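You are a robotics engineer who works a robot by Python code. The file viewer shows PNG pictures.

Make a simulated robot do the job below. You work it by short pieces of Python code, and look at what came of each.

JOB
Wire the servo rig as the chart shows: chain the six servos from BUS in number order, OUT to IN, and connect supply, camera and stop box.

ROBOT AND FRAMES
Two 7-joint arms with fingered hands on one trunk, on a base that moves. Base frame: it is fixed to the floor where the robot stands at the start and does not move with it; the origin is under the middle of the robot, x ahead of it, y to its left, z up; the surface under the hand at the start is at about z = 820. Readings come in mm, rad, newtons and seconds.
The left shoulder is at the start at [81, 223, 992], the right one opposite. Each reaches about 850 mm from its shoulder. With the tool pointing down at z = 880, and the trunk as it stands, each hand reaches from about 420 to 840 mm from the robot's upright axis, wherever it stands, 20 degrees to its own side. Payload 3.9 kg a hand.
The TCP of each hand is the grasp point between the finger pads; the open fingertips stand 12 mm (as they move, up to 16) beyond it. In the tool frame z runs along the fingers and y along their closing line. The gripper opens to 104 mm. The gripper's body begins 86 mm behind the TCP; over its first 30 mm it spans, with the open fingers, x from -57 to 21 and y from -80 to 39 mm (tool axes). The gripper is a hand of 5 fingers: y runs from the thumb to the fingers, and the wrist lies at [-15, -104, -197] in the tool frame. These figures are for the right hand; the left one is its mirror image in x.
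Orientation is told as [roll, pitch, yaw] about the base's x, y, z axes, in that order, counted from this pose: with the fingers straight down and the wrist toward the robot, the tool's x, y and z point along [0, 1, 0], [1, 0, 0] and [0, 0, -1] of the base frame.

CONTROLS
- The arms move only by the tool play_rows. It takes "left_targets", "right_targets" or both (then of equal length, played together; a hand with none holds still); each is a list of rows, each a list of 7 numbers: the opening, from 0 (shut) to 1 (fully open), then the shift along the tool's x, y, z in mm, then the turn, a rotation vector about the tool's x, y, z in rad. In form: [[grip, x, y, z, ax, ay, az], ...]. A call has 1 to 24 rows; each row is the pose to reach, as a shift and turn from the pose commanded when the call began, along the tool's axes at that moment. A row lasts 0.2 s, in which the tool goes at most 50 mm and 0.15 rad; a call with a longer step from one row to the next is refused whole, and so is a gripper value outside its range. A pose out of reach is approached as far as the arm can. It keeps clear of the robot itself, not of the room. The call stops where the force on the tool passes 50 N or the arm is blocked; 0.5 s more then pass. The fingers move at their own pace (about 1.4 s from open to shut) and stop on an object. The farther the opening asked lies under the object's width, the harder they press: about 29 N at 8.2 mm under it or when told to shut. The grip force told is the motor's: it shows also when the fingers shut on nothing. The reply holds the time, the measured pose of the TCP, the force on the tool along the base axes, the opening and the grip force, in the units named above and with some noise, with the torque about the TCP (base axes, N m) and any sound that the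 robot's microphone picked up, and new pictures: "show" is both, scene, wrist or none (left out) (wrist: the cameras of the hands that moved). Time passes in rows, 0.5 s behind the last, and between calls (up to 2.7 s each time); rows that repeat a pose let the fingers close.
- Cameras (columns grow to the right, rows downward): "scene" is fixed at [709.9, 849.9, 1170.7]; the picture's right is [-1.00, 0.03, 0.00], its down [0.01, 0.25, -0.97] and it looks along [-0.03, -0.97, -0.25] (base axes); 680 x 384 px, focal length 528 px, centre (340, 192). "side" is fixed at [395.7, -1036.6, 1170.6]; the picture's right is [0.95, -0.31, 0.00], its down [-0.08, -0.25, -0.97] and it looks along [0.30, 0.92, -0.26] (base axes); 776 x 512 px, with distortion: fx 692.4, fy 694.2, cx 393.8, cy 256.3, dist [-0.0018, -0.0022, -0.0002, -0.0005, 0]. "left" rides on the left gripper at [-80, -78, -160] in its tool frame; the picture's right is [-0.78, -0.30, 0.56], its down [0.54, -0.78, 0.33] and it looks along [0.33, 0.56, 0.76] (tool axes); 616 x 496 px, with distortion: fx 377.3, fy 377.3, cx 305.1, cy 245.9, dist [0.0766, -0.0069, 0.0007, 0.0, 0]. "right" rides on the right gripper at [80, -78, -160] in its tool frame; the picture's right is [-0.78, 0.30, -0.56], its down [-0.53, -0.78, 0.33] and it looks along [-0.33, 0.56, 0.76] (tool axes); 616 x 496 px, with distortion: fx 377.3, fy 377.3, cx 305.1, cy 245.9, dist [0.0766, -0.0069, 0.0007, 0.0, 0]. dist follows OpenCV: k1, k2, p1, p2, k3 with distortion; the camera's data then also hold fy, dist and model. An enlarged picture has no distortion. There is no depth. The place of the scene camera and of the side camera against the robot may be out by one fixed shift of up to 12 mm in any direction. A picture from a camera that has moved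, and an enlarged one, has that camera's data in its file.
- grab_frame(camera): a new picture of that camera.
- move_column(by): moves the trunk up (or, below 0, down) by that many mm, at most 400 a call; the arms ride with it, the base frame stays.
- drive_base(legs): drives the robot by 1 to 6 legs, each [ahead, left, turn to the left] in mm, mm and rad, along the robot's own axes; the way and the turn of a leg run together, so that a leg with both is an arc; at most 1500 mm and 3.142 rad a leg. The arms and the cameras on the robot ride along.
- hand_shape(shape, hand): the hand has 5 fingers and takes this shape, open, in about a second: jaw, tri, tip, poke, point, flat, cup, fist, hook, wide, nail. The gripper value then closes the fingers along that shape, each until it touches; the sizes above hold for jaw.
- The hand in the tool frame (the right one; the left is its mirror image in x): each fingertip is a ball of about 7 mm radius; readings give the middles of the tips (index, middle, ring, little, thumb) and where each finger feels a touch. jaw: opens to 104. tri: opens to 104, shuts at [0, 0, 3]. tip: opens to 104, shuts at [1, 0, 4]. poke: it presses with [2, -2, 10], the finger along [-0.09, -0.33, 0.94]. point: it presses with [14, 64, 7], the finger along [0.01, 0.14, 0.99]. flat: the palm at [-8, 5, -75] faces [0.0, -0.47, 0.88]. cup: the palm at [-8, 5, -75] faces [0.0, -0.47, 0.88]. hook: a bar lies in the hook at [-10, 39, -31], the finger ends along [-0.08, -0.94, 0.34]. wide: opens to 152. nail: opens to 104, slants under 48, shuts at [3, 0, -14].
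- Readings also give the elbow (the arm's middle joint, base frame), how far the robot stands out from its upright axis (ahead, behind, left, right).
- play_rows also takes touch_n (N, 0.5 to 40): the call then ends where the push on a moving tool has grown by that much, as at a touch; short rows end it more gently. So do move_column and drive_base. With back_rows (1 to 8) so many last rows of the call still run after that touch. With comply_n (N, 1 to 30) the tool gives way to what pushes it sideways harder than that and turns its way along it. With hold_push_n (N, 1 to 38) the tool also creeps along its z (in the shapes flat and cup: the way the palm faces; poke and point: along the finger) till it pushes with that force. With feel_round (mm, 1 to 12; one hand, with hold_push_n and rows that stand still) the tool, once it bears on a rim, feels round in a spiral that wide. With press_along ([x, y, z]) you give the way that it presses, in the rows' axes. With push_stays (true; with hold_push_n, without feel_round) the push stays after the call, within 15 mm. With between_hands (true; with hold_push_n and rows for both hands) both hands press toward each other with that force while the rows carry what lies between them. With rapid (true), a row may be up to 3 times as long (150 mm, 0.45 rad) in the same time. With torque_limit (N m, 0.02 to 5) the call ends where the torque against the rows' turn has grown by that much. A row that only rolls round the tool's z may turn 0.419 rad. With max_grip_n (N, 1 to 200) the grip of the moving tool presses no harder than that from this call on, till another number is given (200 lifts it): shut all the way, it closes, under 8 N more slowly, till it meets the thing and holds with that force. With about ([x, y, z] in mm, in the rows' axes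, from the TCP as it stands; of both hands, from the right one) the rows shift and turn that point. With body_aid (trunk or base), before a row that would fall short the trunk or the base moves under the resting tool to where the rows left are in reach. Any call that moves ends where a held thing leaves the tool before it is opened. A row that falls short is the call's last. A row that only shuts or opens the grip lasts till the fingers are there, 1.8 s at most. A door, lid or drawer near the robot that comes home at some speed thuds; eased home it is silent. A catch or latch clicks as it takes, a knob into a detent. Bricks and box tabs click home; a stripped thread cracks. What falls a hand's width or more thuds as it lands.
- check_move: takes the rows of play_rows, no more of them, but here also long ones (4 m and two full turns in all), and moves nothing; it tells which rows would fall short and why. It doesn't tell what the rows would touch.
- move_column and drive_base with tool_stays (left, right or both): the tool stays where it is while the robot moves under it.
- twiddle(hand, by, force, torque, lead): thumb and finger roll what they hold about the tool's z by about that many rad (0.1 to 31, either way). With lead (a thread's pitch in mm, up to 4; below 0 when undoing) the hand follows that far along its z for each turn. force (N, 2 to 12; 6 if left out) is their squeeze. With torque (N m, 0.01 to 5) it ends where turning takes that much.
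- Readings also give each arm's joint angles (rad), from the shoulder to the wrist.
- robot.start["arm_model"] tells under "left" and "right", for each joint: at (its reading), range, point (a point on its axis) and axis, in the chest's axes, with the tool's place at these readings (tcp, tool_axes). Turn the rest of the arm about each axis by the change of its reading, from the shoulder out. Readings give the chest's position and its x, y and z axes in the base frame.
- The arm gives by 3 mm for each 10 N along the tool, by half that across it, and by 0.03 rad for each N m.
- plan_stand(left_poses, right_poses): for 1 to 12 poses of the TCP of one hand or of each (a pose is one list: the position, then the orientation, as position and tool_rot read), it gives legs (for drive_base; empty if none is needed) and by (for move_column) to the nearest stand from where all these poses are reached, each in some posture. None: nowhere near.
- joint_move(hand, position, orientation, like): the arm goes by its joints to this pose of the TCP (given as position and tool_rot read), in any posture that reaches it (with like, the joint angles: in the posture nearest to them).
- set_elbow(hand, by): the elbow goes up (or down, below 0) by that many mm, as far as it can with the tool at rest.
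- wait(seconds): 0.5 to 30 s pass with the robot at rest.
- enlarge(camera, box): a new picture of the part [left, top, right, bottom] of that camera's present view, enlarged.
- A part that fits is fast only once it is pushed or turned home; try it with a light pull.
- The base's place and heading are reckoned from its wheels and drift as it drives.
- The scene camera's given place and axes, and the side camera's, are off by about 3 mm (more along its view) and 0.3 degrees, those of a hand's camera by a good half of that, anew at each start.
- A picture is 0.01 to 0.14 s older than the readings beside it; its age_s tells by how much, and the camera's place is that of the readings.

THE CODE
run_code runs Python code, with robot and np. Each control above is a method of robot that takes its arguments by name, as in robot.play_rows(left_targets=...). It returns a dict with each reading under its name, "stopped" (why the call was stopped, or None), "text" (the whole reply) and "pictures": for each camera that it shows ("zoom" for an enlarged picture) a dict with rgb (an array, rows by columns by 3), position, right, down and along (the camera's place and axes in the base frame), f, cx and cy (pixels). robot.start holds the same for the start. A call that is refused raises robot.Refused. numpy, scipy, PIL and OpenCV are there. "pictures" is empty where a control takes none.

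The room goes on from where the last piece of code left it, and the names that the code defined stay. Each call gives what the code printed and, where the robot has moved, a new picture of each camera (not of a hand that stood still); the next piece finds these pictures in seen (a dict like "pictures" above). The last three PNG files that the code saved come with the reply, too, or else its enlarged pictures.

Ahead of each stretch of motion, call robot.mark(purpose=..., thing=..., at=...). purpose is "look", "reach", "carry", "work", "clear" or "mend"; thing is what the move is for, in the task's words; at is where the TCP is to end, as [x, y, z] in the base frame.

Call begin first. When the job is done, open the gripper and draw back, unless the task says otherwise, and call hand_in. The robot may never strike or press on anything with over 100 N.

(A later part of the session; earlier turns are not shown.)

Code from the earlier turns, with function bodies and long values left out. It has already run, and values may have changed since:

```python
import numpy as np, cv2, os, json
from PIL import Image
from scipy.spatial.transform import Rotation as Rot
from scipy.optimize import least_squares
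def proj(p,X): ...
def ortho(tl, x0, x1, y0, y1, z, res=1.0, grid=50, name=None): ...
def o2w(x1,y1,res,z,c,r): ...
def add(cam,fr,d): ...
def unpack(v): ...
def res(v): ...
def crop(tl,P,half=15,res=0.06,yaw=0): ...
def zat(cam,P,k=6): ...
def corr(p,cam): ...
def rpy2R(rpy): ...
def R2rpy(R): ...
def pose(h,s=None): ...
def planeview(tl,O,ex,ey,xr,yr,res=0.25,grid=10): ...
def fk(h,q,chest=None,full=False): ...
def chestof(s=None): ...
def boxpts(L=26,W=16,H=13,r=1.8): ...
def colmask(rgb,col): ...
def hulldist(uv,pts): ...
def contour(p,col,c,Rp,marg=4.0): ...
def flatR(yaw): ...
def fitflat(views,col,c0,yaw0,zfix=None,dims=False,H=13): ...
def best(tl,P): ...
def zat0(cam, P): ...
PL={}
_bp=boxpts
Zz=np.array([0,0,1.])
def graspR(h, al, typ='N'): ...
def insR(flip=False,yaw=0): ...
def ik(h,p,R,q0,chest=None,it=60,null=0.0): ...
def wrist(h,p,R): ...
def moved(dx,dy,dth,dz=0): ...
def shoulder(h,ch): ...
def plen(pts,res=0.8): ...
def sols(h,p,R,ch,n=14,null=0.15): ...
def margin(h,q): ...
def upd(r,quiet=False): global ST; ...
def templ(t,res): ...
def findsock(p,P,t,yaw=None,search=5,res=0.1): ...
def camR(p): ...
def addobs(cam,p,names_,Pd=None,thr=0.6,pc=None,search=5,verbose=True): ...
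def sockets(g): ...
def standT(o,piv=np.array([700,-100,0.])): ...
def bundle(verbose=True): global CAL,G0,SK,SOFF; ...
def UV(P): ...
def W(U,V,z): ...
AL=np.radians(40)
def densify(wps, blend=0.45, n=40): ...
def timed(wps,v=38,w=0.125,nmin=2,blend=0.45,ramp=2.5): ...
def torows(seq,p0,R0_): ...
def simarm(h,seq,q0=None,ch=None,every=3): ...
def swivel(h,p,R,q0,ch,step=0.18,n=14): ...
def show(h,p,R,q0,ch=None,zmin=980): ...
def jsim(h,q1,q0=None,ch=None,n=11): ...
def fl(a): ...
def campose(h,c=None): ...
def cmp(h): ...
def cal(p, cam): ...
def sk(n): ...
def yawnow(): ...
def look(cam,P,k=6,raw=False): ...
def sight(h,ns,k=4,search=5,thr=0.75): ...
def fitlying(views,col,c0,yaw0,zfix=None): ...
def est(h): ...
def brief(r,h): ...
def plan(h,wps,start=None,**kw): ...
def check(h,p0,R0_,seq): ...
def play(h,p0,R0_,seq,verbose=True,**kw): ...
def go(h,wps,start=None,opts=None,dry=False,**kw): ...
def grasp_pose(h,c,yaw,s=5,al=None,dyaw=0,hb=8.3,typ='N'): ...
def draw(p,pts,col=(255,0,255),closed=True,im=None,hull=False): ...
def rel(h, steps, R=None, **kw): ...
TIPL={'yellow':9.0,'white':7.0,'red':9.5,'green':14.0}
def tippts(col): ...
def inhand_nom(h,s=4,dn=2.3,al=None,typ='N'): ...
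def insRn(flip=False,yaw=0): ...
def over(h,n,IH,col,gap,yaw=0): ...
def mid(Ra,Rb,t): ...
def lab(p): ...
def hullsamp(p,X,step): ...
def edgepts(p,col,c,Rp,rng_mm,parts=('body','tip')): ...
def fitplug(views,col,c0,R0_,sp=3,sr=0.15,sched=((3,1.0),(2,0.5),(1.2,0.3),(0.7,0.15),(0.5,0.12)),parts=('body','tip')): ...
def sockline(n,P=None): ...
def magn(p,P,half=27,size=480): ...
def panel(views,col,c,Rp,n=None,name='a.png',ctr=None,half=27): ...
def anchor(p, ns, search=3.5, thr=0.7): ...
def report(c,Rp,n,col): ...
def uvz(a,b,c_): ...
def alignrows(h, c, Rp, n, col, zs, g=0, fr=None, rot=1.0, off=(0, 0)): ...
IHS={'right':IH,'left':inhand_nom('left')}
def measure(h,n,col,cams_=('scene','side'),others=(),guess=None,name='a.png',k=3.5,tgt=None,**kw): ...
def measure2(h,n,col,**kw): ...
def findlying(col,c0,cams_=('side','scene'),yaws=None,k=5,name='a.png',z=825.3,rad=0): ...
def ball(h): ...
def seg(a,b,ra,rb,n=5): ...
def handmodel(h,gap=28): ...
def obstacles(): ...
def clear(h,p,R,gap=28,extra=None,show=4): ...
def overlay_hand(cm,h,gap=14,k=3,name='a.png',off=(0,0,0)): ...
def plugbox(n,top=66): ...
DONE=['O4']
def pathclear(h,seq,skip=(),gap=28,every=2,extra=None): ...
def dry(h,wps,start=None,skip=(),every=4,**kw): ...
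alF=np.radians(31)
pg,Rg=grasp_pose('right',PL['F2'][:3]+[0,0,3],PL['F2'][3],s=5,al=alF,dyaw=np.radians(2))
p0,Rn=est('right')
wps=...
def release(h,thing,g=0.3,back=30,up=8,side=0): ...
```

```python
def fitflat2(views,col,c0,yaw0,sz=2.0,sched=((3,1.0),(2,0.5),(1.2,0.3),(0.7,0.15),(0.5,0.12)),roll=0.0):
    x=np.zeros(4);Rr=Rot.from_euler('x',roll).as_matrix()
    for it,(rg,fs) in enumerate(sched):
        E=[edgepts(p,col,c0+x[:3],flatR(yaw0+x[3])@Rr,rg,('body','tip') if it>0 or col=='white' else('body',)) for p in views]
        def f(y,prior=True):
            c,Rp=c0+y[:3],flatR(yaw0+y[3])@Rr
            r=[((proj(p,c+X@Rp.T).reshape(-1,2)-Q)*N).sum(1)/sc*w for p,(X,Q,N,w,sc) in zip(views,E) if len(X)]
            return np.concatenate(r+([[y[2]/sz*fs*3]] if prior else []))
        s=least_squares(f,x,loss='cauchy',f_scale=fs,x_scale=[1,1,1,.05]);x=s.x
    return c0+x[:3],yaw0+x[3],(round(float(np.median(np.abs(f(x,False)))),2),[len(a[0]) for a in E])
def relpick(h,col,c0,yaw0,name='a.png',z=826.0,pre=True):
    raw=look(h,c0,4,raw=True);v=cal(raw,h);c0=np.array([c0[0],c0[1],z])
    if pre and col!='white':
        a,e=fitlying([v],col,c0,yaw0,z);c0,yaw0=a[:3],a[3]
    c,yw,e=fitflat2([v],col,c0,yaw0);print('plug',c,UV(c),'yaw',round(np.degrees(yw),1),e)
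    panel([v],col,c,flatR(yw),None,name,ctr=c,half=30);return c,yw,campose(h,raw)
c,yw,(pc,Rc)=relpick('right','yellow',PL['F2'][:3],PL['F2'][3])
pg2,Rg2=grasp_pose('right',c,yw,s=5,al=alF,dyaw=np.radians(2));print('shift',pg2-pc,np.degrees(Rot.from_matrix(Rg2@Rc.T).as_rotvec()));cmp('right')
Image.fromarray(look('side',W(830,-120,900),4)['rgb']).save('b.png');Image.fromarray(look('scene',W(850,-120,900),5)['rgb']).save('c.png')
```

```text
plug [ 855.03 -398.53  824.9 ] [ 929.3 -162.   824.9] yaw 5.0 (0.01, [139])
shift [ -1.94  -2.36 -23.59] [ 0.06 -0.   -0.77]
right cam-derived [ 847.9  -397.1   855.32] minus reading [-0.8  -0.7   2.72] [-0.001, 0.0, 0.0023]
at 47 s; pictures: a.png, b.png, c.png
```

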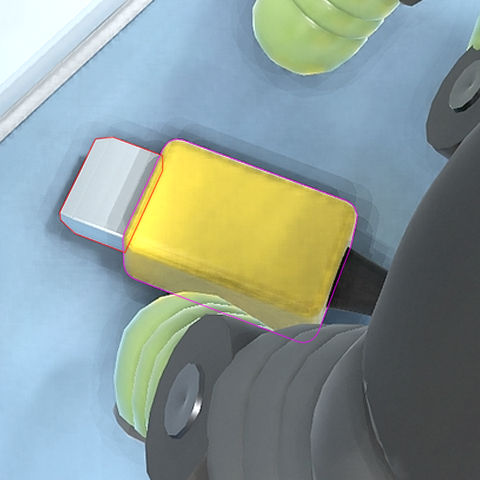

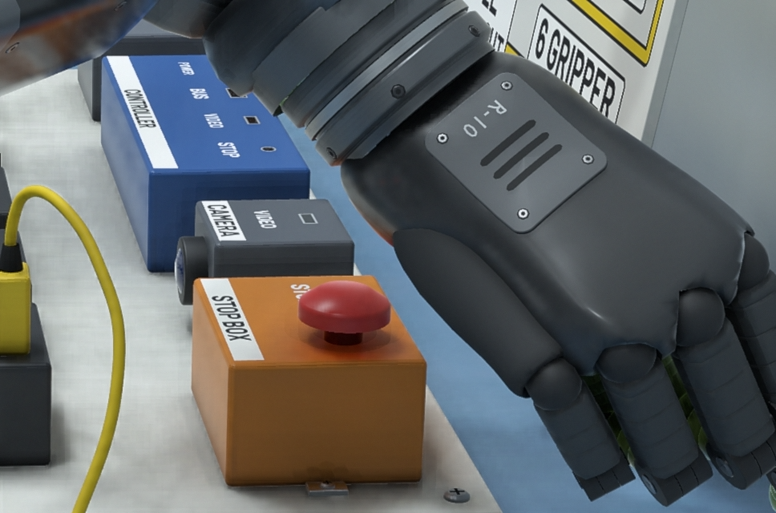

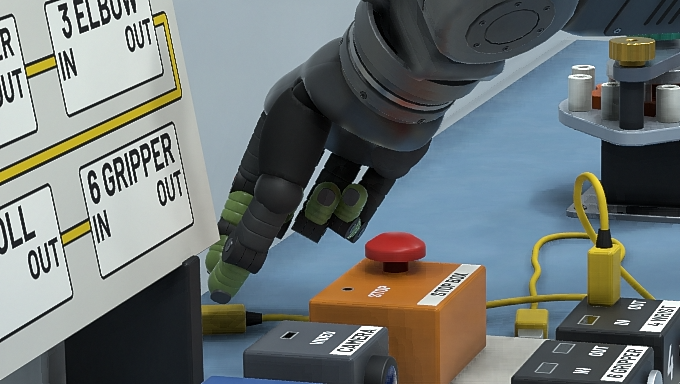

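```python
for al in(24,26,28,31):
    for dy in(2,5,7):
        pg_,Rg_=grasp_pose('right',PL['F2'][:3],PL['F2'][3],s=5,al=np.radians(al),dyaw=np.radians(dy));print(al,dy,clear('right',pg_,Rg_,show=2))
```

```text
24 2 [('chart', 7.2, [85, -86, -171]), ('button', 17.8, [-29, -52, -115])]
24 5 [('chart', 11.3, [85, -86, -171]), ('button', 20.8, [-29, -52, -115])]
24 7 [('chart', 14.0, [85, -86, -171]), ('button', 23.0, [-29, -52, -115])]
26 2 [('chart', 13.4, [85, -86, -171]), ('button', 16.5, [-29, -52, -115])]
26 5 [('chart', 17.4, [85, -86, -171]), ('button', 19.8, [-29, -52, -115])]
26 7 [('chart', 20.0, [85, -86, -171]), ('button', 22.3, [-29, -52, -115])]
28 2 [('button', 15.2, [-29, -52, -115]), ('chart', 19.6, [85, -86, -171])]
28 5 [('button', 19.0, [-29, -52, -115]), ('chart', 23.4, [85, -86, -171])]
28 7 [('button', 21.6, [-20, -52, -115]), ('chart', 25.9, [85, -86, -171])]
31 2 [('button', 13.6, [-29, -52, -115]), ('plate', 21.6, [-42, -10, -41])]
31 5 [('button', 18.0, [-29, -52, -115]), ('plate', 24.5, [-42, -10, -41])]
31 7 [('button', 20.7, [-20, -52, -115]), ('stopbox', 24.7, [0, -43, -57])]
at 47 s; pictures: none, as the robot has not moved
```

```python
def descend(h,pc,Rc,pg,Rg,g=0.235,close=True,extra=2.5,verbose=True):
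    d=pg-pc;rv=Rot.from_matrix(Rg@Rc.T).as_rotvec();H=-d[2];zs=[]
    z=0
    for s_ in(3,5,5,5,5,5,5,5,5):
        if z+s_<H-5.5: z+=s_;zs.append(z)
    zs+=[H-3.5,H-2.0]+list(np.arange(H-1,H+extra+0.01,0.8));st=[]
    for i,z in enumerate(zs):
        f=min(1,(i+1)/3.0);st.append((g,np.array([d[0]*f,d[1]*f,-z]),rv*f))
    if close:
        st+=[(0,st[-1][1]+[0,0,0.4],rv)]*3
        return rel(h,st,R=Rc,touch_n=2.5,back_rows=3,verbose=verbose)
    return rel(h,st,R=Rc,touch_n=2.5,verbose=verbose)
alF=np.radians(29)
pg2,Rg2=grasp_pose('right',c,yw,s=5,al=alF,dyaw=np.radians(6))
r=descend('right',pc,Rc,pg2,Rg2,close=False)
c2,yw2,(pc2,Rc2)=relpick('right','yellow',c,yw,z=c[2]);print('left to go',grasp_pose('right',c2,yw2,s=5,al=alF,dyaw=np.radians(6))[0]-pc2)
Image.fromarray(look('side',W(830,-120,890),4)['rgb']).save('b.png');Image.fromarray(look('scene',W(850,-120,890),5)['rgb']).save('c.png')
```

```text
STOPPED: stopped in row 9 (right hand): the force on the tool changed by as much as was asked; the commanded pose now lies on the row's line, as far along as the tool got
t 49.0 pos [845.5, -399.3, 832.3] rot [0.505, 0.004, -1.375] F [0.7, 0.6, 1.6] T [0.0, 0.0, 0.0] w 23.4 gf 0.0
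  q [1.518, 0.51, -1.353, 1.08, 0.574, -1.424, 2.152] elbow [450.5, -458.2, 1002.3] tips [0.4, 19.0, 3.9] [-0.4, -20.5, 3.3]
  > right_touch: [[-5.4, 20.2, 10.3], -, -, -, [-6.0, -21.6, 11.7]]
  > right joints allow a turn about the tool's z of: [0.698, -2.618]
  > stopped in row 9 (right hand): the force on the tool changed by as much as was asked; the commanded pose now lies on the row's line, as far along as the tool got
plug [ 853.78 -399.03  824.47] [ 928.3 -162.8  824.5] yaw 5.0 (0.04, [148])
left to go [ 0.47  0.68 -2.66]
at 49 s; pictures: scene, right, side, a.png, b.png, c.png
```

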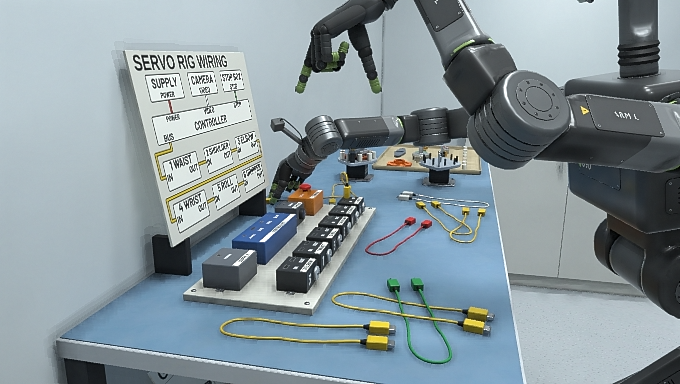

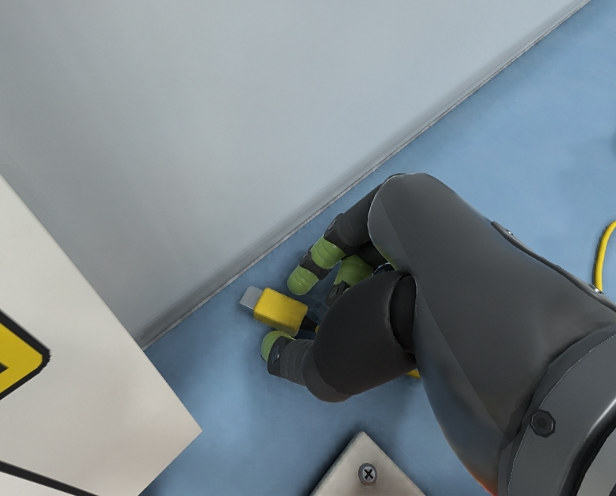

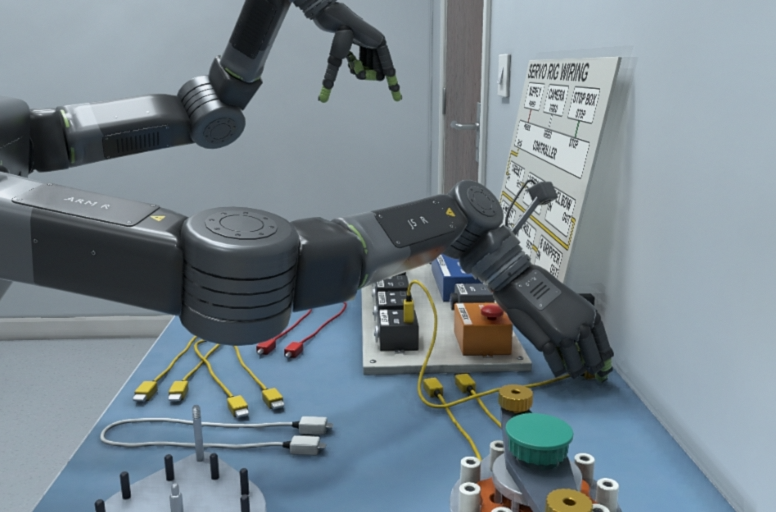

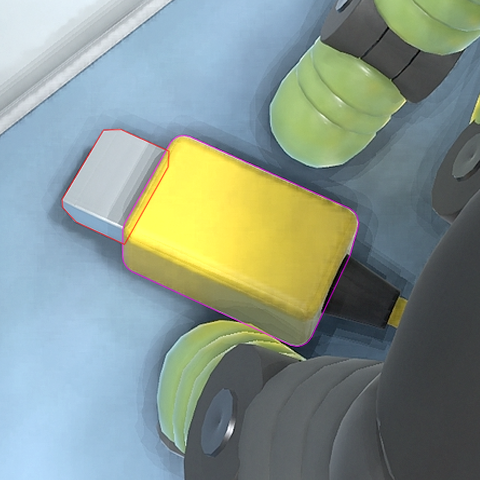

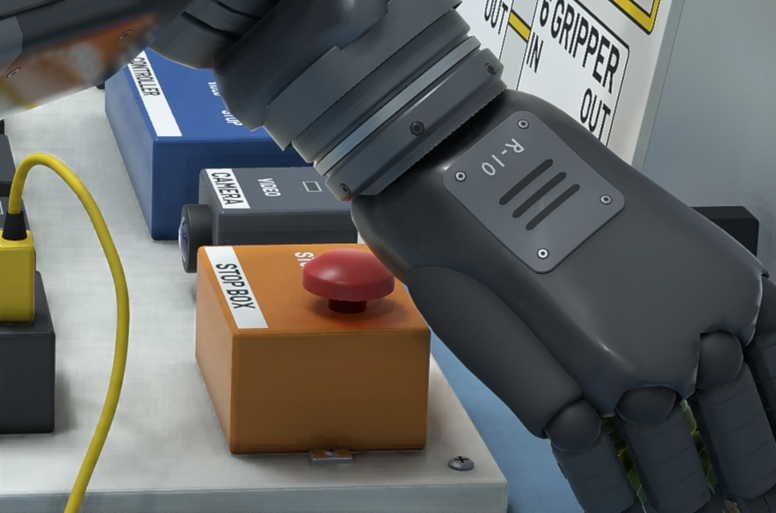

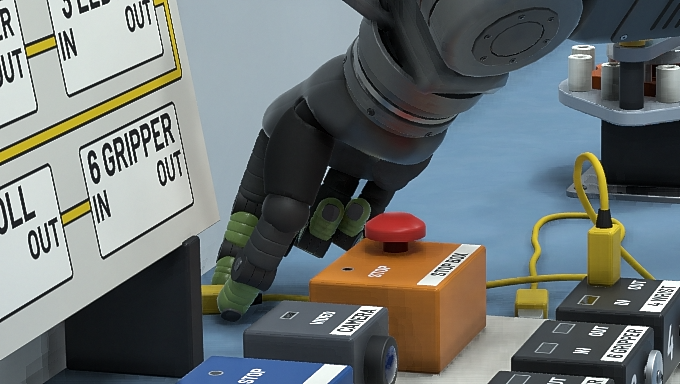

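```python
r=rel('right',[(0,[0,0,0.3])]*3)
BODYT=_bp(25.75,15.75,11.8,2.0)
c2,yw2,(pc2,Rc2)=relpick('right','yellow',c,yw,z=c[2]+1);IHS['right']=(Rc2.T@(c2-pc2),Rc2.T@flatR(yw2));print(IHS['right'][0],'below TCP',pc2[2]-c2[2])
OFF={'right':uvz(-1,-2.8,0.3),'left':np.zeros(3)}
pi_,Ri=over('right','I5',IHS['right'],'yellow',8);pi_=pi_+OFF['right']
p0,Rn=est('right')
wps=[(p0+uvz(-3,-12,50),Rn,0),(W(850,-205,950),mid(Rn,Ri,0.2),0),(W(690,-90,990),mid(Rn,Ri,0.7),0),(pi_+uvz(-25,-30,60),Ri,0),(pi_+[0,0,20],Ri,0),(pi_,Ri,0)]
seq=dry('right',wps,v=32,w=0.125);print(clear('right',pi_-[0,0,17],Ri,14))
```

```text
t 50.2 pos [845.4, -399.2, 831.8] rot [0.504, 0.006, -1.375] F [-0.3, 0.3, 0.7] T [0.02, -0.02, -0.02] w 12.4 gf 13.3
  q [1.518, 0.51, -1.351, 1.08, 0.574, -1.424, 2.152] elbow [450.5, -458.2, 1002.3] tips [1.8, 10.9, 4.8] [0.9, -13.6, 2.4]
  > right_mean force: [-0.01, 0.25, 1.18]
  > right_touch: [[2.9, 7.8, 4.3], -, -, -, [0.0, -8.1, 2.9]]
  > right joints allow a turn about the tool's z of: [0.698, -2.793]
plug [ 853.44 -397.66  825.64] [ 927.6 -161.6  825.6] yaw 16.2 (0.04, [118])
[ 3.99 -1.02 11.88] below TCP 8.477634277587981
28 rows; every row is in reach
0 [ 844. -402.  842.] [ 1.53  0.51 -1.35  1.08  0.58 -1.43  2.14] m 0.57 el [ 449. -461. 1004.] err 0.0 0.0
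4 [ 797. -416.  922.] [ 1.64  0.72 -1.4   1.48  0.54 -1.55  1.95] m 0.46 el [ 417. -519. 1038.] err 0.0 0.0
8 [ 743. -389.  958.] [ 1.72  0.87 -1.51  1.86  0.41 -1.55  1.7 ] m 0.46 el [ 386. -554. 1057.] err 0.0 0.0
12 [ 698. -334.  972.] [ 1.79  0.9  -1.62  2.13  0.28 -1.51  1.43] m 0.39 el [ 377. -562. 1070.] err 0.0 0.0
16 [ 660. -271.  984.] [ 1.88  0.87 -1.72  2.29  0.23 -1.41  1.12] m 0.22 el [ 382. -556. 1088.] err 0.0 0.0
20 [ 668. -165.  978.] [ 1.95  0.63 -1.8   2.19  0.27 -1.24  0.82] m 0.33 el [ 429. -496. 1114.] err 0.0 0.0
24 [702. -46. 955.] [ 1.99  0.31 -1.88  1.86  0.4  -0.96  0.52] m 0.65 el [ 467. -400. 1135.] err 0.0 0.0
27 [728. -26. 904.] [ 1.87  0.23 -1.91  1.71  0.28 -0.91  0.55] m 0.63 el [ 480. -375. 1097.] err 0.0 0.0
clear [('servo5', 26.5, 27, [1, -14, 5]), ('chart', 29.7, 0, [85, -86, -171]), ('button', 30.5, 0, [-29, -52, -115]), ('stopbox', 30.9, 0, [0, -43, -48]), ('wall', 34.7, 0, [1, 14, 6]), ('servo1', 35.4, 27, [1, 14, 6])]
[('servo5', 9.5, [1, -14, 5]), ('servo1', 21.9, [1, 15, 2]), ('servo2', 32.1, [0, -39, -40]), ('plate', 43.5, [1, -14, 5])]
at 50 s; pictures: scene, right, side, a.png
```

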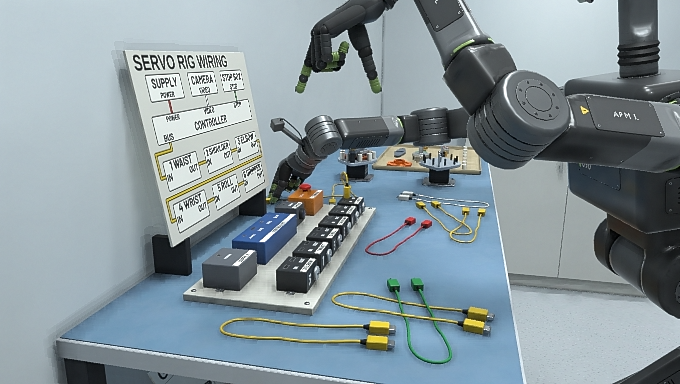

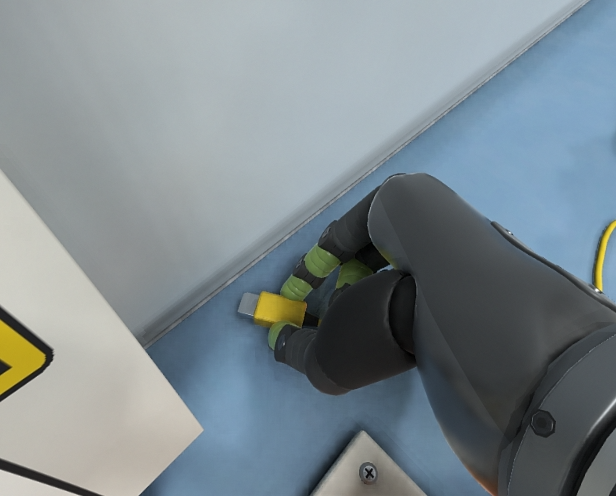

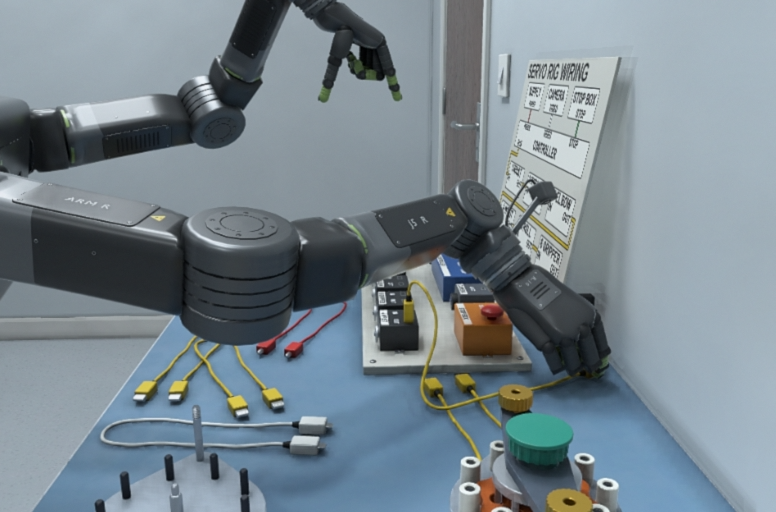

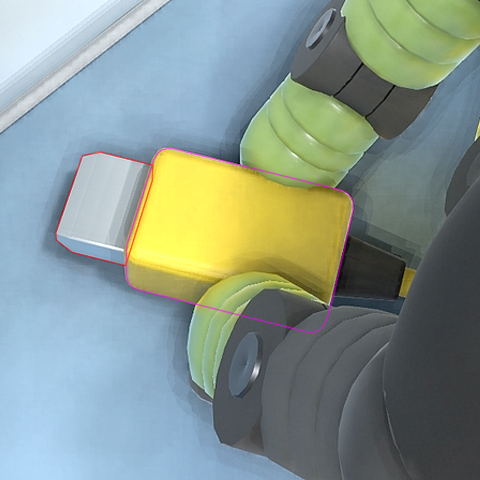

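```python
wps=[(p0+uvz(-3,-12,50),Rn,0),(W(850,-205,950),mid(Rn,Ri,0.25),0),(W(765,-150,1000),mid(Rn,Ri,0.65),0),(W(762,30,1000),Ri,0),(W(752,165,965),Ri,0),(pi_+[0,0,22],Ri,0),(pi_,Ri,0)]
seq=dry('right',wps,v=34,w=0.13)
```

```text
31 rows; every row is in reach
0 [ 844. -402.  843.] [ 1.53  0.51 -1.35  1.08  0.58 -1.44  2.14] m 0.57 el [ 449. -462. 1004.] err 0.0 0.0
4 [ 803. -415.  916.] [ 1.63  0.71 -1.41  1.45  0.53 -1.52  1.94] m 0.49 el [ 420. -516. 1036.] err 0.0 0.0
8 [ 758. -407.  956.] [ 1.72  0.88 -1.52  1.8   0.4  -1.46  1.66] m 0.54 el [ 382. -558. 1056.] err 0.0 0.0
12 [ 726. -374.  980.] [ 1.8   0.98 -1.61  2.03  0.29 -1.32  1.34] m 0.49 el [ 358. -578. 1070.] err 0.0 0.0
16 [ 711. -323.  997.] [ 1.89  0.99 -1.69  2.12  0.27 -1.12  0.98] m 0.39 el [ 352. -581. 1086.] err 0.0 0.0
20 [ 726. -240. 1000.] [ 1.99  0.84 -1.79  2.03  0.36 -0.89  0.6 ] m 0.48 el [ 386. -548. 1113.] err 0.0 0.0
24 [ 752. -126.  988.] [ 2.05  0.52 -1.89  1.8   0.51 -0.72  0.33] m 0.68 el [ 440. -463. 1145.] err 0.0 0.0
28 [736. -29. 934.] [ 1.9   0.25 -1.86  1.69  0.37 -0.89  0.46] m 0.65 el [ 477. -380. 1108.] err 0.0 0.0
30 [728. -26. 904.] [ 1.84  0.24 -1.88  1.71  0.28 -0.92  0.51] m 0.64 el [ 480. -378. 1088.] err 0.0 0.0
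clear [('servo5', 26.5, 30, [1, -14, 5]), ('chart', 29.8, 0, [85, -86, -171]), ('button', 30.8, 0, [-29, -52, -115]), ('stopbox', 31.1, 0, [0, -43, -48]), ('wall', 34.8, 0, [1, 14, 6]), ('servo1', 35.4, 30, [1, 14, 6])]
at 50 s; pictures: scene, side
```

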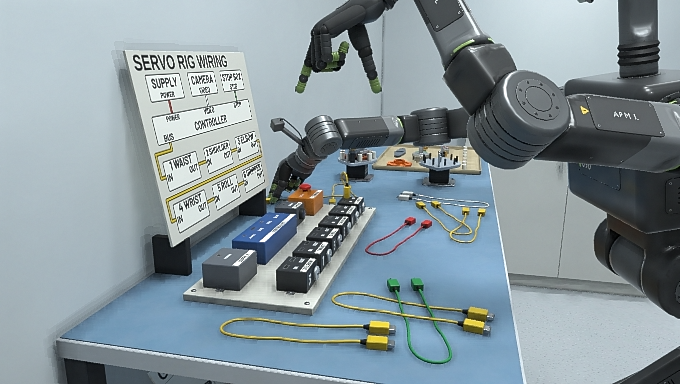

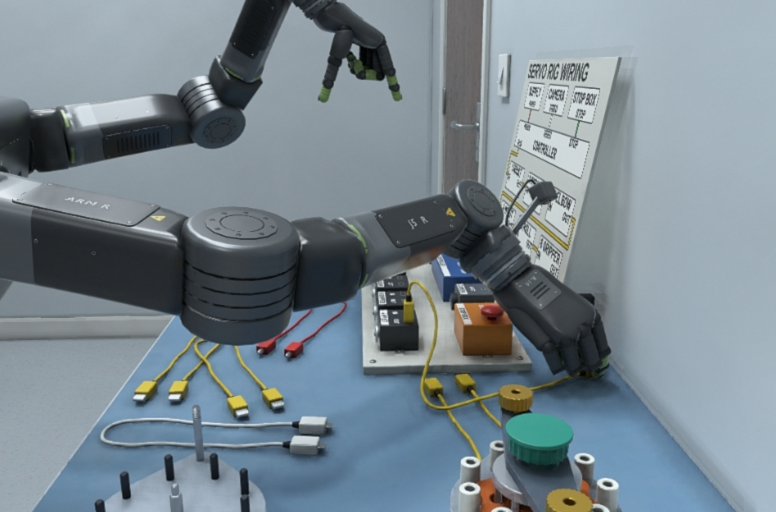

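```python
robot.mark(purpose='carry',thing='bus plug to 5 ROLL IN',at=fl(pi_-[0,0,17]))
r=go('right',wps[:2]+[(W(762,-130,1000),mid(Rn,Ri,0.8),0)],v=34,w=0.125)
```

```text
t 55.1 pos [701.5, -324.0, 999.4] rot [-0.873, -0.442, 0.867] F [0.2, 0.1, -0.3] T [0.0, -0.02, 0.05] w 11.5 gf 12.9
  q [1.963, 1.096, -1.758, 2.15, 0.337, -0.859, 0.658] elbow [320.3, -596.8, 1088.9] tips [1.4, 11.0, 3.2] [0.9, -15.9, 3.3]
  > right_touch: [[0.9, 5.7, 4.3], -, -, -, [-0.4, -9.9, 3.5]]
  > right joints allow a turn about the tool's z of: [2.967, -4.014]
at 55 s; pictures: scene, right, side
```

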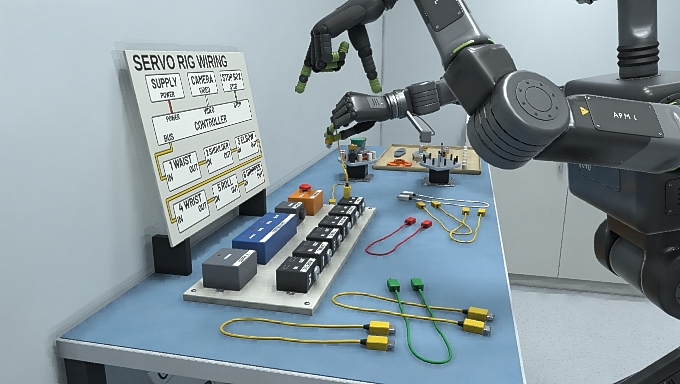

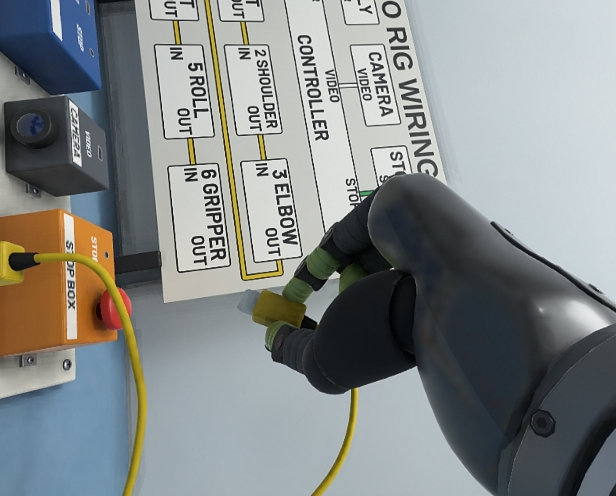

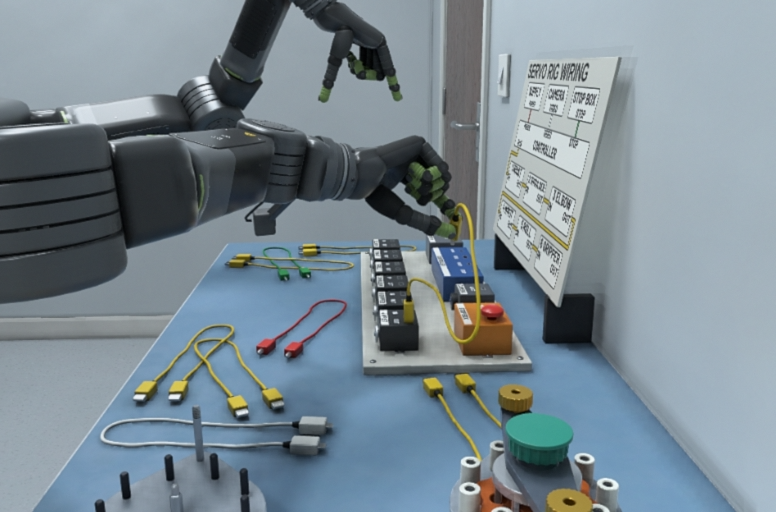

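```python
def inhand(h,col,guess=None,name='b.png',**kw):
    p,R=campose(h);ih=guess or IHS[h];raw=look(h,p+R@ih[0],4,raw=True);v=cal(raw,h);best_=None
    for dz in(0,-0.2,0.2):
        c,Rp,e,E=fitplug([v],col,p+R@ih[0],R@ih[1]@flatR(dz),sp=2,sr=0.25,sched=((4,1.5),(3,1.0),(2,0.5),(1.2,0.3),(0.7,0.15),(0.5,0.12)),**kw)
        sc=e[1][0]-300*e[0]
        if best_ is None or sc>best_[0]: best_=(sc,c,Rp,e)
    _,c,Rp,e=best_;panel([v],col,c,Rp,None,name);ih=(R.T@(c-p),R.T@Rp)
    print('in hand',ih[0],'rot vs 40deg grasp',np.degrees(Rot.from_matrix(ih[1]@graspR(h,AL)).as_rotvec()),e);return ih
IHS['right']=inhand('right','yellow')
pi_,Ri=over('right','I5',IHS['right'],'yellow',12);pi_=pi_+OFF['right']
wps=[(W(762,30,1000),Ri,0),(W(750,165,965),Ri,0),(pi_+[0,0,20],Ri,0),(pi_,Ri,0)]
seq=dry('right',wps,v=34,w=0.13);print(clear('right',pi_-[0,0,21],Ri,14))
```

```text
in hand [ 4.   -0.85 13.17] rot vs 40deg grasp [ 0.48 11.7   2.87] (0.03, [115])
14 rows; every row is in reach
0 [ 703. -315.  999.] [ 1.97  1.06 -1.77  2.13  0.35 -0.85  0.63] m 0.38 el [ 329. -595. 1093.] err 0.0 0.0
4 [ 732. -212.  999.] [ 2.1   0.76 -1.88  1.95  0.57 -0.74  0.26] m 0.56 el [ 394. -529. 1140.] err 0.0 0.0
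8 [757. -91. 979.] [ 2.07  0.38 -1.91  1.69  0.66 -0.73  0.17] m 0.66 el [ 453. -422. 1154.] err 0.0 0.0
12 [727. -25. 917.] [ 1.93  0.21 -1.9   1.68  0.46 -0.89  0.34] m 0.61 el [ 477. -369. 1114.] err 0.0 0.0
13 [727. -25. 908.] [ 1.91  0.21 -1.9   1.68  0.44 -0.89  0.35] m 0.61 el [ 478. -368. 1107.] err 0.0 0.0
clear [('servo5', 32.3, 13, [1, 14, 6]), ('servo1', 37.6, 13, [1, 14, 6]), ('servo2', 53.9, 13, [0, -20, -6]), ('plate', 66.3, 13, [1, 14, 6]), ('ctrl', 69.4, 13, [1, -14, 5]), ('servo3', 88.9, 13, [4, 31, -34])]
[('servo5', 11.3, [1, 14, 6]), ('servo1', 20.3, [2, 19, -5]), ('servo2', 37.0, [0, -34, -32]), ('plate', 45.3, [1, 14, 6])]
at 55 s; pictures: scene, side, b.png
```

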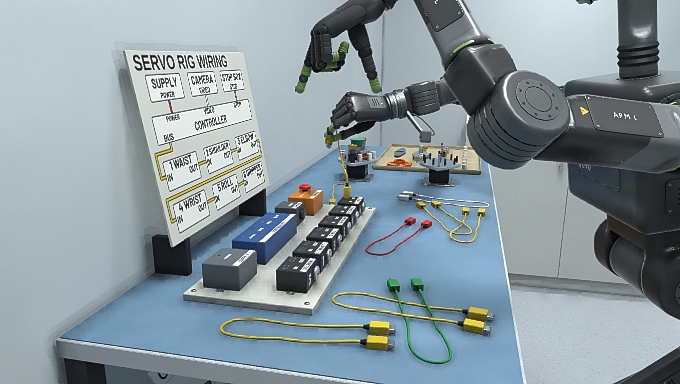

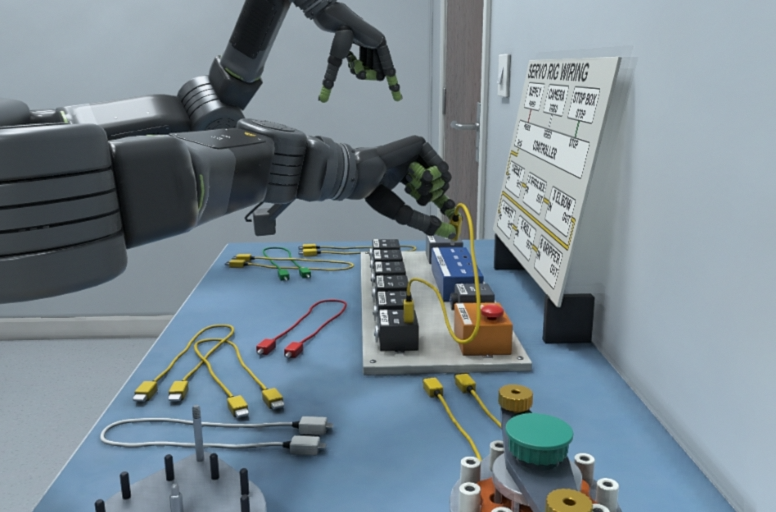

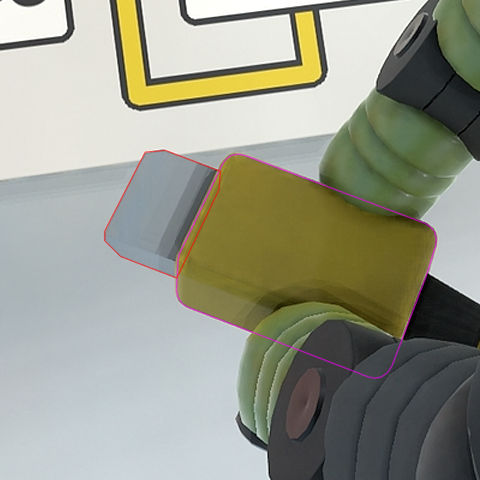

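```python
r=go('right',wps,v=34,w=0.13)
IHS['right']=inhand('right','yellow')
c,Rp,ih,va=measure('right','I5','yellow',others=['O5'])
```

```text
t 59.3 pos [727.1, -28.1, 907.6] rot [-1.074, 0.041, 1.342] F [-0.1, 0.0, -0.1] T [0.0, 0.03, 0.01] w 11.5 gf 13.3
  q [1.913, 0.218, -1.915, 1.693, 0.435, -0.888, 0.363] elbow [477.5, -371.8, 1113.4] tips [1.7, 10.5, 3.4] [1.2, -13.9, 3.3]
  > right_touch: [[2.2, 7.0, 4.1], -, -, -, [-0.1, -9.1, 2.7]]
  > right joints allow a turn about the tool's z of: [2.443, -1.222]
in hand [ 4.56 -0.88 12.71] rot vs 40deg grasp [ 1.85 12.47  1.45] (0.04, [117])
anchor ([-0.4, 0.9, -0.9], {'I5': 0.78, 'O5': 0.88}) fit (0.06, [115, 81, 72]) moved [-0.31 -0.08  0.01]
tip - socket (u,v,z) [-1.23 -3.66 11.63] tilt about (u,v,z) deg [-1.79  0.3   2.95]
in hand [ 4.69 -1.02 12.46] [-1.15 11.85 -0.11]
at 59 s; pictures: scene, right, side, b.png, a.png
```

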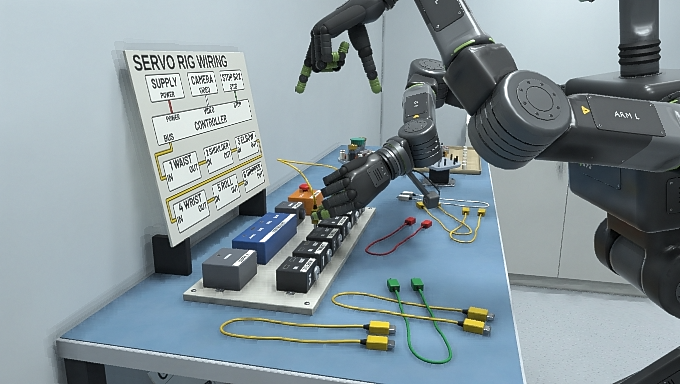

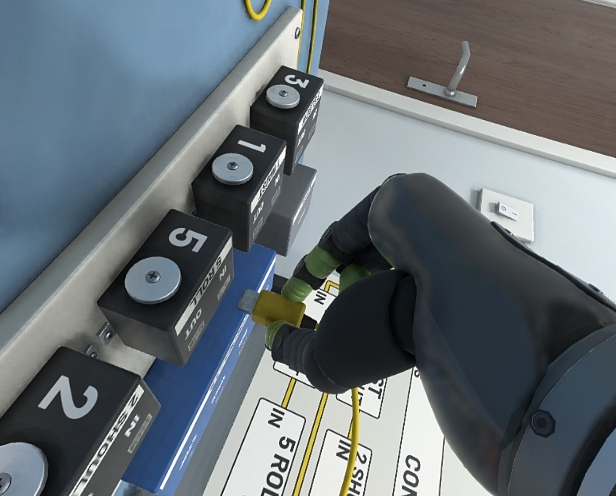

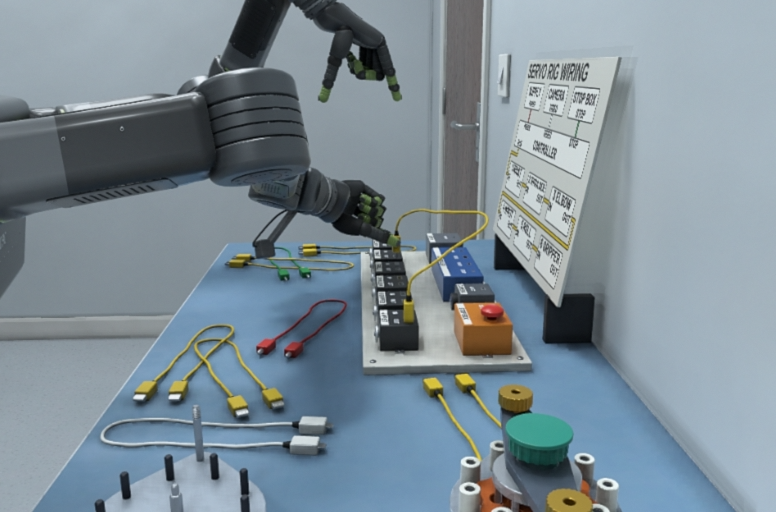

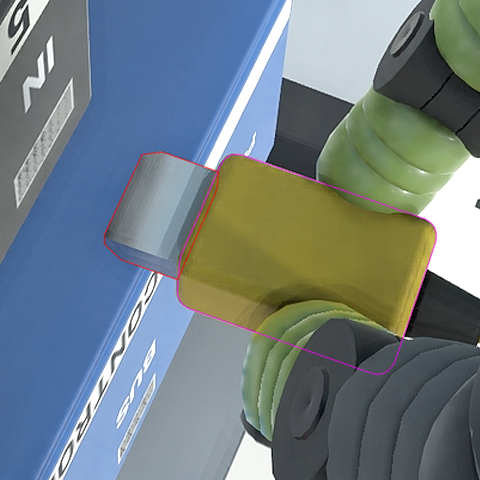

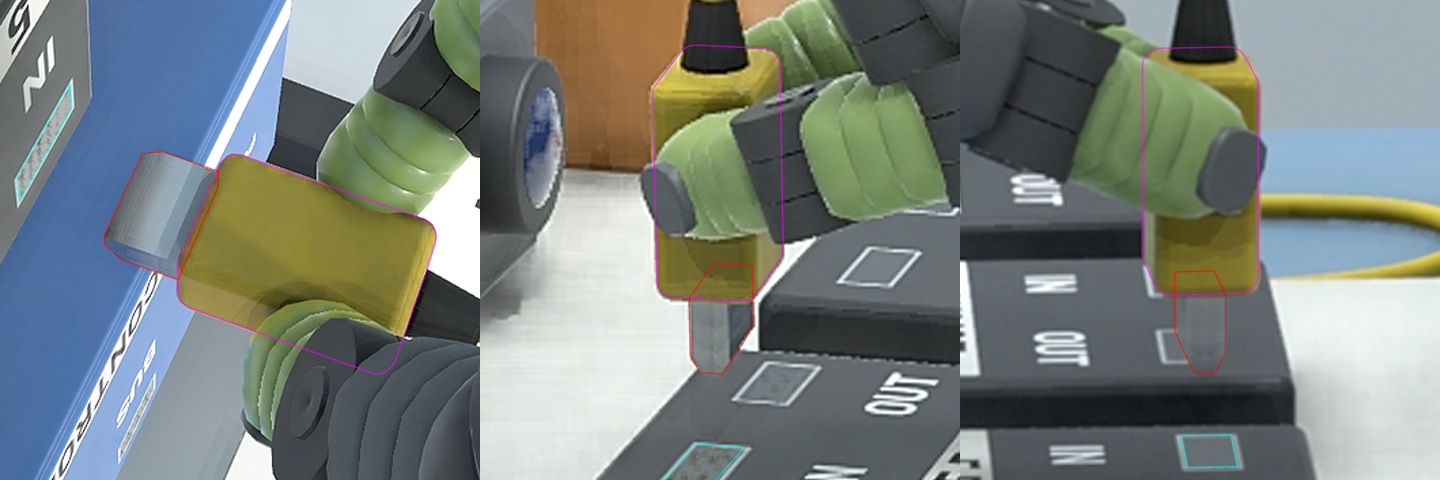

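```python
IHS['right']=ih
def feed(h,c,Rp,n,col,rot=0.8,touch=4,depth=6.5):
    tip=c+Rp[:,0]*(13+TIPL[col]);z0=tip[2]-sk(n)[2];zs=[max(2.5,z0*0.75),max(2.5,z0*0.45),2.2,1.0]+list(np.arange(-0.3,-depth-0.01,-1.2))
    return rel(h,alignrows(h,c,Rp,n,col,zs,fr=[0.45,0.9],rot=rot),touch_n=touch)
robot.mark(purpose='work',thing='push the bus plug into 5 ROLL IN',at=fl(est('right')[0]-[0,0,21]))
r=feed('right',c,Rp,'I5','yellow')
def measure_in(h,n,col,others,**kw):
    p,R=est(h);c0,Rp0=p+R@IHS[h][0],R@IHS[h][1];tgt=sk(n)+[0,0,13]
    raw=look(h,tgt,3.2,raw=True);vh=cal(raw,h);q,i=anchor(vh,others) if others else (vh,None)
    shift=q['position']-vh['position'] if (i and i[0]) else LASTSHIFT[h]
    q=dict(vh);q['position']=vh['position']+shift;va=[q]+[look(cm,tgt) for cm in kw.pop('cams_',('scene','side'))]
    pc,Rc=campose(h,raw);c0,Rp0=pc+shift+Rc@IHS[h][0],Rc@IHS[h][1]
    c,Rp,e,E=fitplug(va,col,c0,Rp0,parts=('body',),**kw);print('anchor',i,'fit',e);report(c,Rp,n,col);panel(va,col,c,Rp,None,'a.png');return c,Rp
LASTSHIFT={'right':np.array([-0.4,1.0,0]),'left':np.zeros(3)}
c,Rp=measure_in('right','I5','yellow',['O5'])
```

```text
STOPPED: stopped in row 9 (right hand): the force on the tool changed by as much as was asked; the commanded pose now lies on the row's line, as far along as the tool got
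t 61.6 pos [729.0, -25.3, 895.4] rot [-1.082, 0.02, 1.304] F [-0.7, 0.9, 2.6] T [0.03, 0.02, -0.02] w 10.9 gf 20.3
  q [1.864, 0.195, -1.906, 1.674, 0.37, -0.939, 0.408] elbow [480.2, -361.1, 1099.0] tips [1.6, 10.9, 3.7] [0.9, -13.4, 2.3]
  > right_touch: [[1.3, 7.2, 3.6], -, -, -, [1.2, -9.4, 2.3]]
  > right joints allow a turn about the tool's z of: [2.443, -1.745]
  > stopped in row 9 (right hand): the force on the tool changed by as much as was asked; the commanded pose now lies on the row's line, as far along as the tool got
anchor ([-0.0, 1.2, -0.1], {'O5': 0.77}) fit (0.06, [57, 47, 66])
tip - socket (u,v,z) [ 0.07  2.11 -0.41] tilt about (u,v,z) deg [ 1.56 -1.77 -1.96]
at 62 s; pictures: scene, right, side, a.png
```

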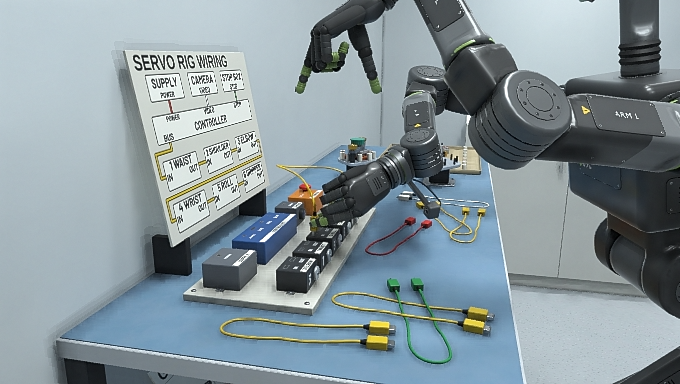

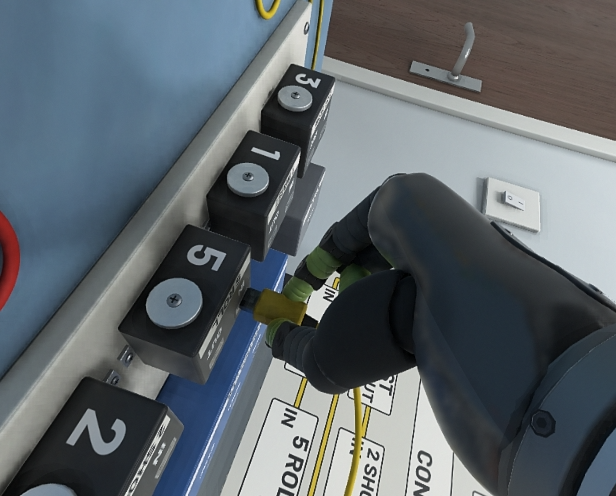

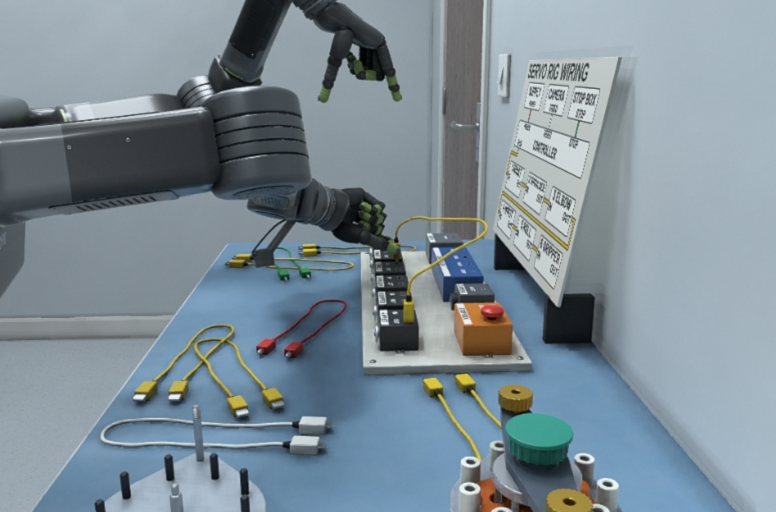

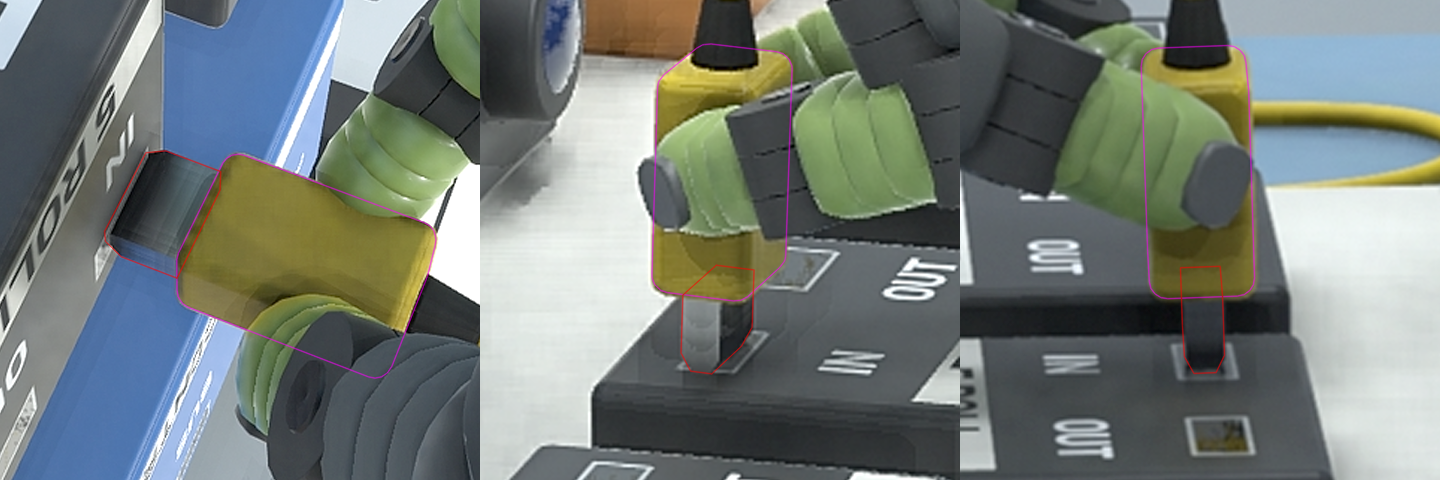

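```python
st=[(0,uvz(0,-0.3,2.2)),(0,uvz(0,-1.8,2.6)),(0,uvz(0.1,-1.9,1.6))]+[(0,uvz(0.1,-1.9,-d)) for d in(-0.4,0.8,2,3.2,4.4,5.6,6.8)]
r=rel('right',st,touch_n=4)
c,Rp=measure_in('right','I5','yellow',['O5'])
```

```text
STOPPED: stopped in row 10 (right hand): the force on the tool changed by as much as was asked; the commanded pose now lies on the row's line, as far along as the tool got
t 64.0 pos [728.8, -25.0, 890.8] rot [-1.082, 0.021, 1.302] F [0.6, -0.4, 0.2] T [0.04, 0.01, 0.0] w 10.9 gf 26.0
  q [1.854, 0.199, -1.904, 1.676, 0.361, -0.941, 0.408] elbow [477.1, -362.7, 1095.4] tips [1.6, 10.9, 3.7] [-0.1, -12.8, 2.4]
  > right_touch: [[1.1, 6.4, 4.5], -, -, -, [0.7, -8.8, 1.5]]
  > right joints allow a turn about the tool's z of: [2.443, -1.745]
  > stopped in row 10 (right hand): the force on the tool changed by as much as was asked; the commanded pose now lies on the row's line, as far along as the tool got
anchor ([-0.0, 1.9, -0.0], {'O5': 0.75}) fit (0.07, [57, 45, 68])
tip - socket (u,v,z) [-0.17 -0.09 -3.34] tilt about (u,v,z) deg [-0.98 -0.91 -1.21]
at 64 s; pictures: scene, right, side, a.png
```

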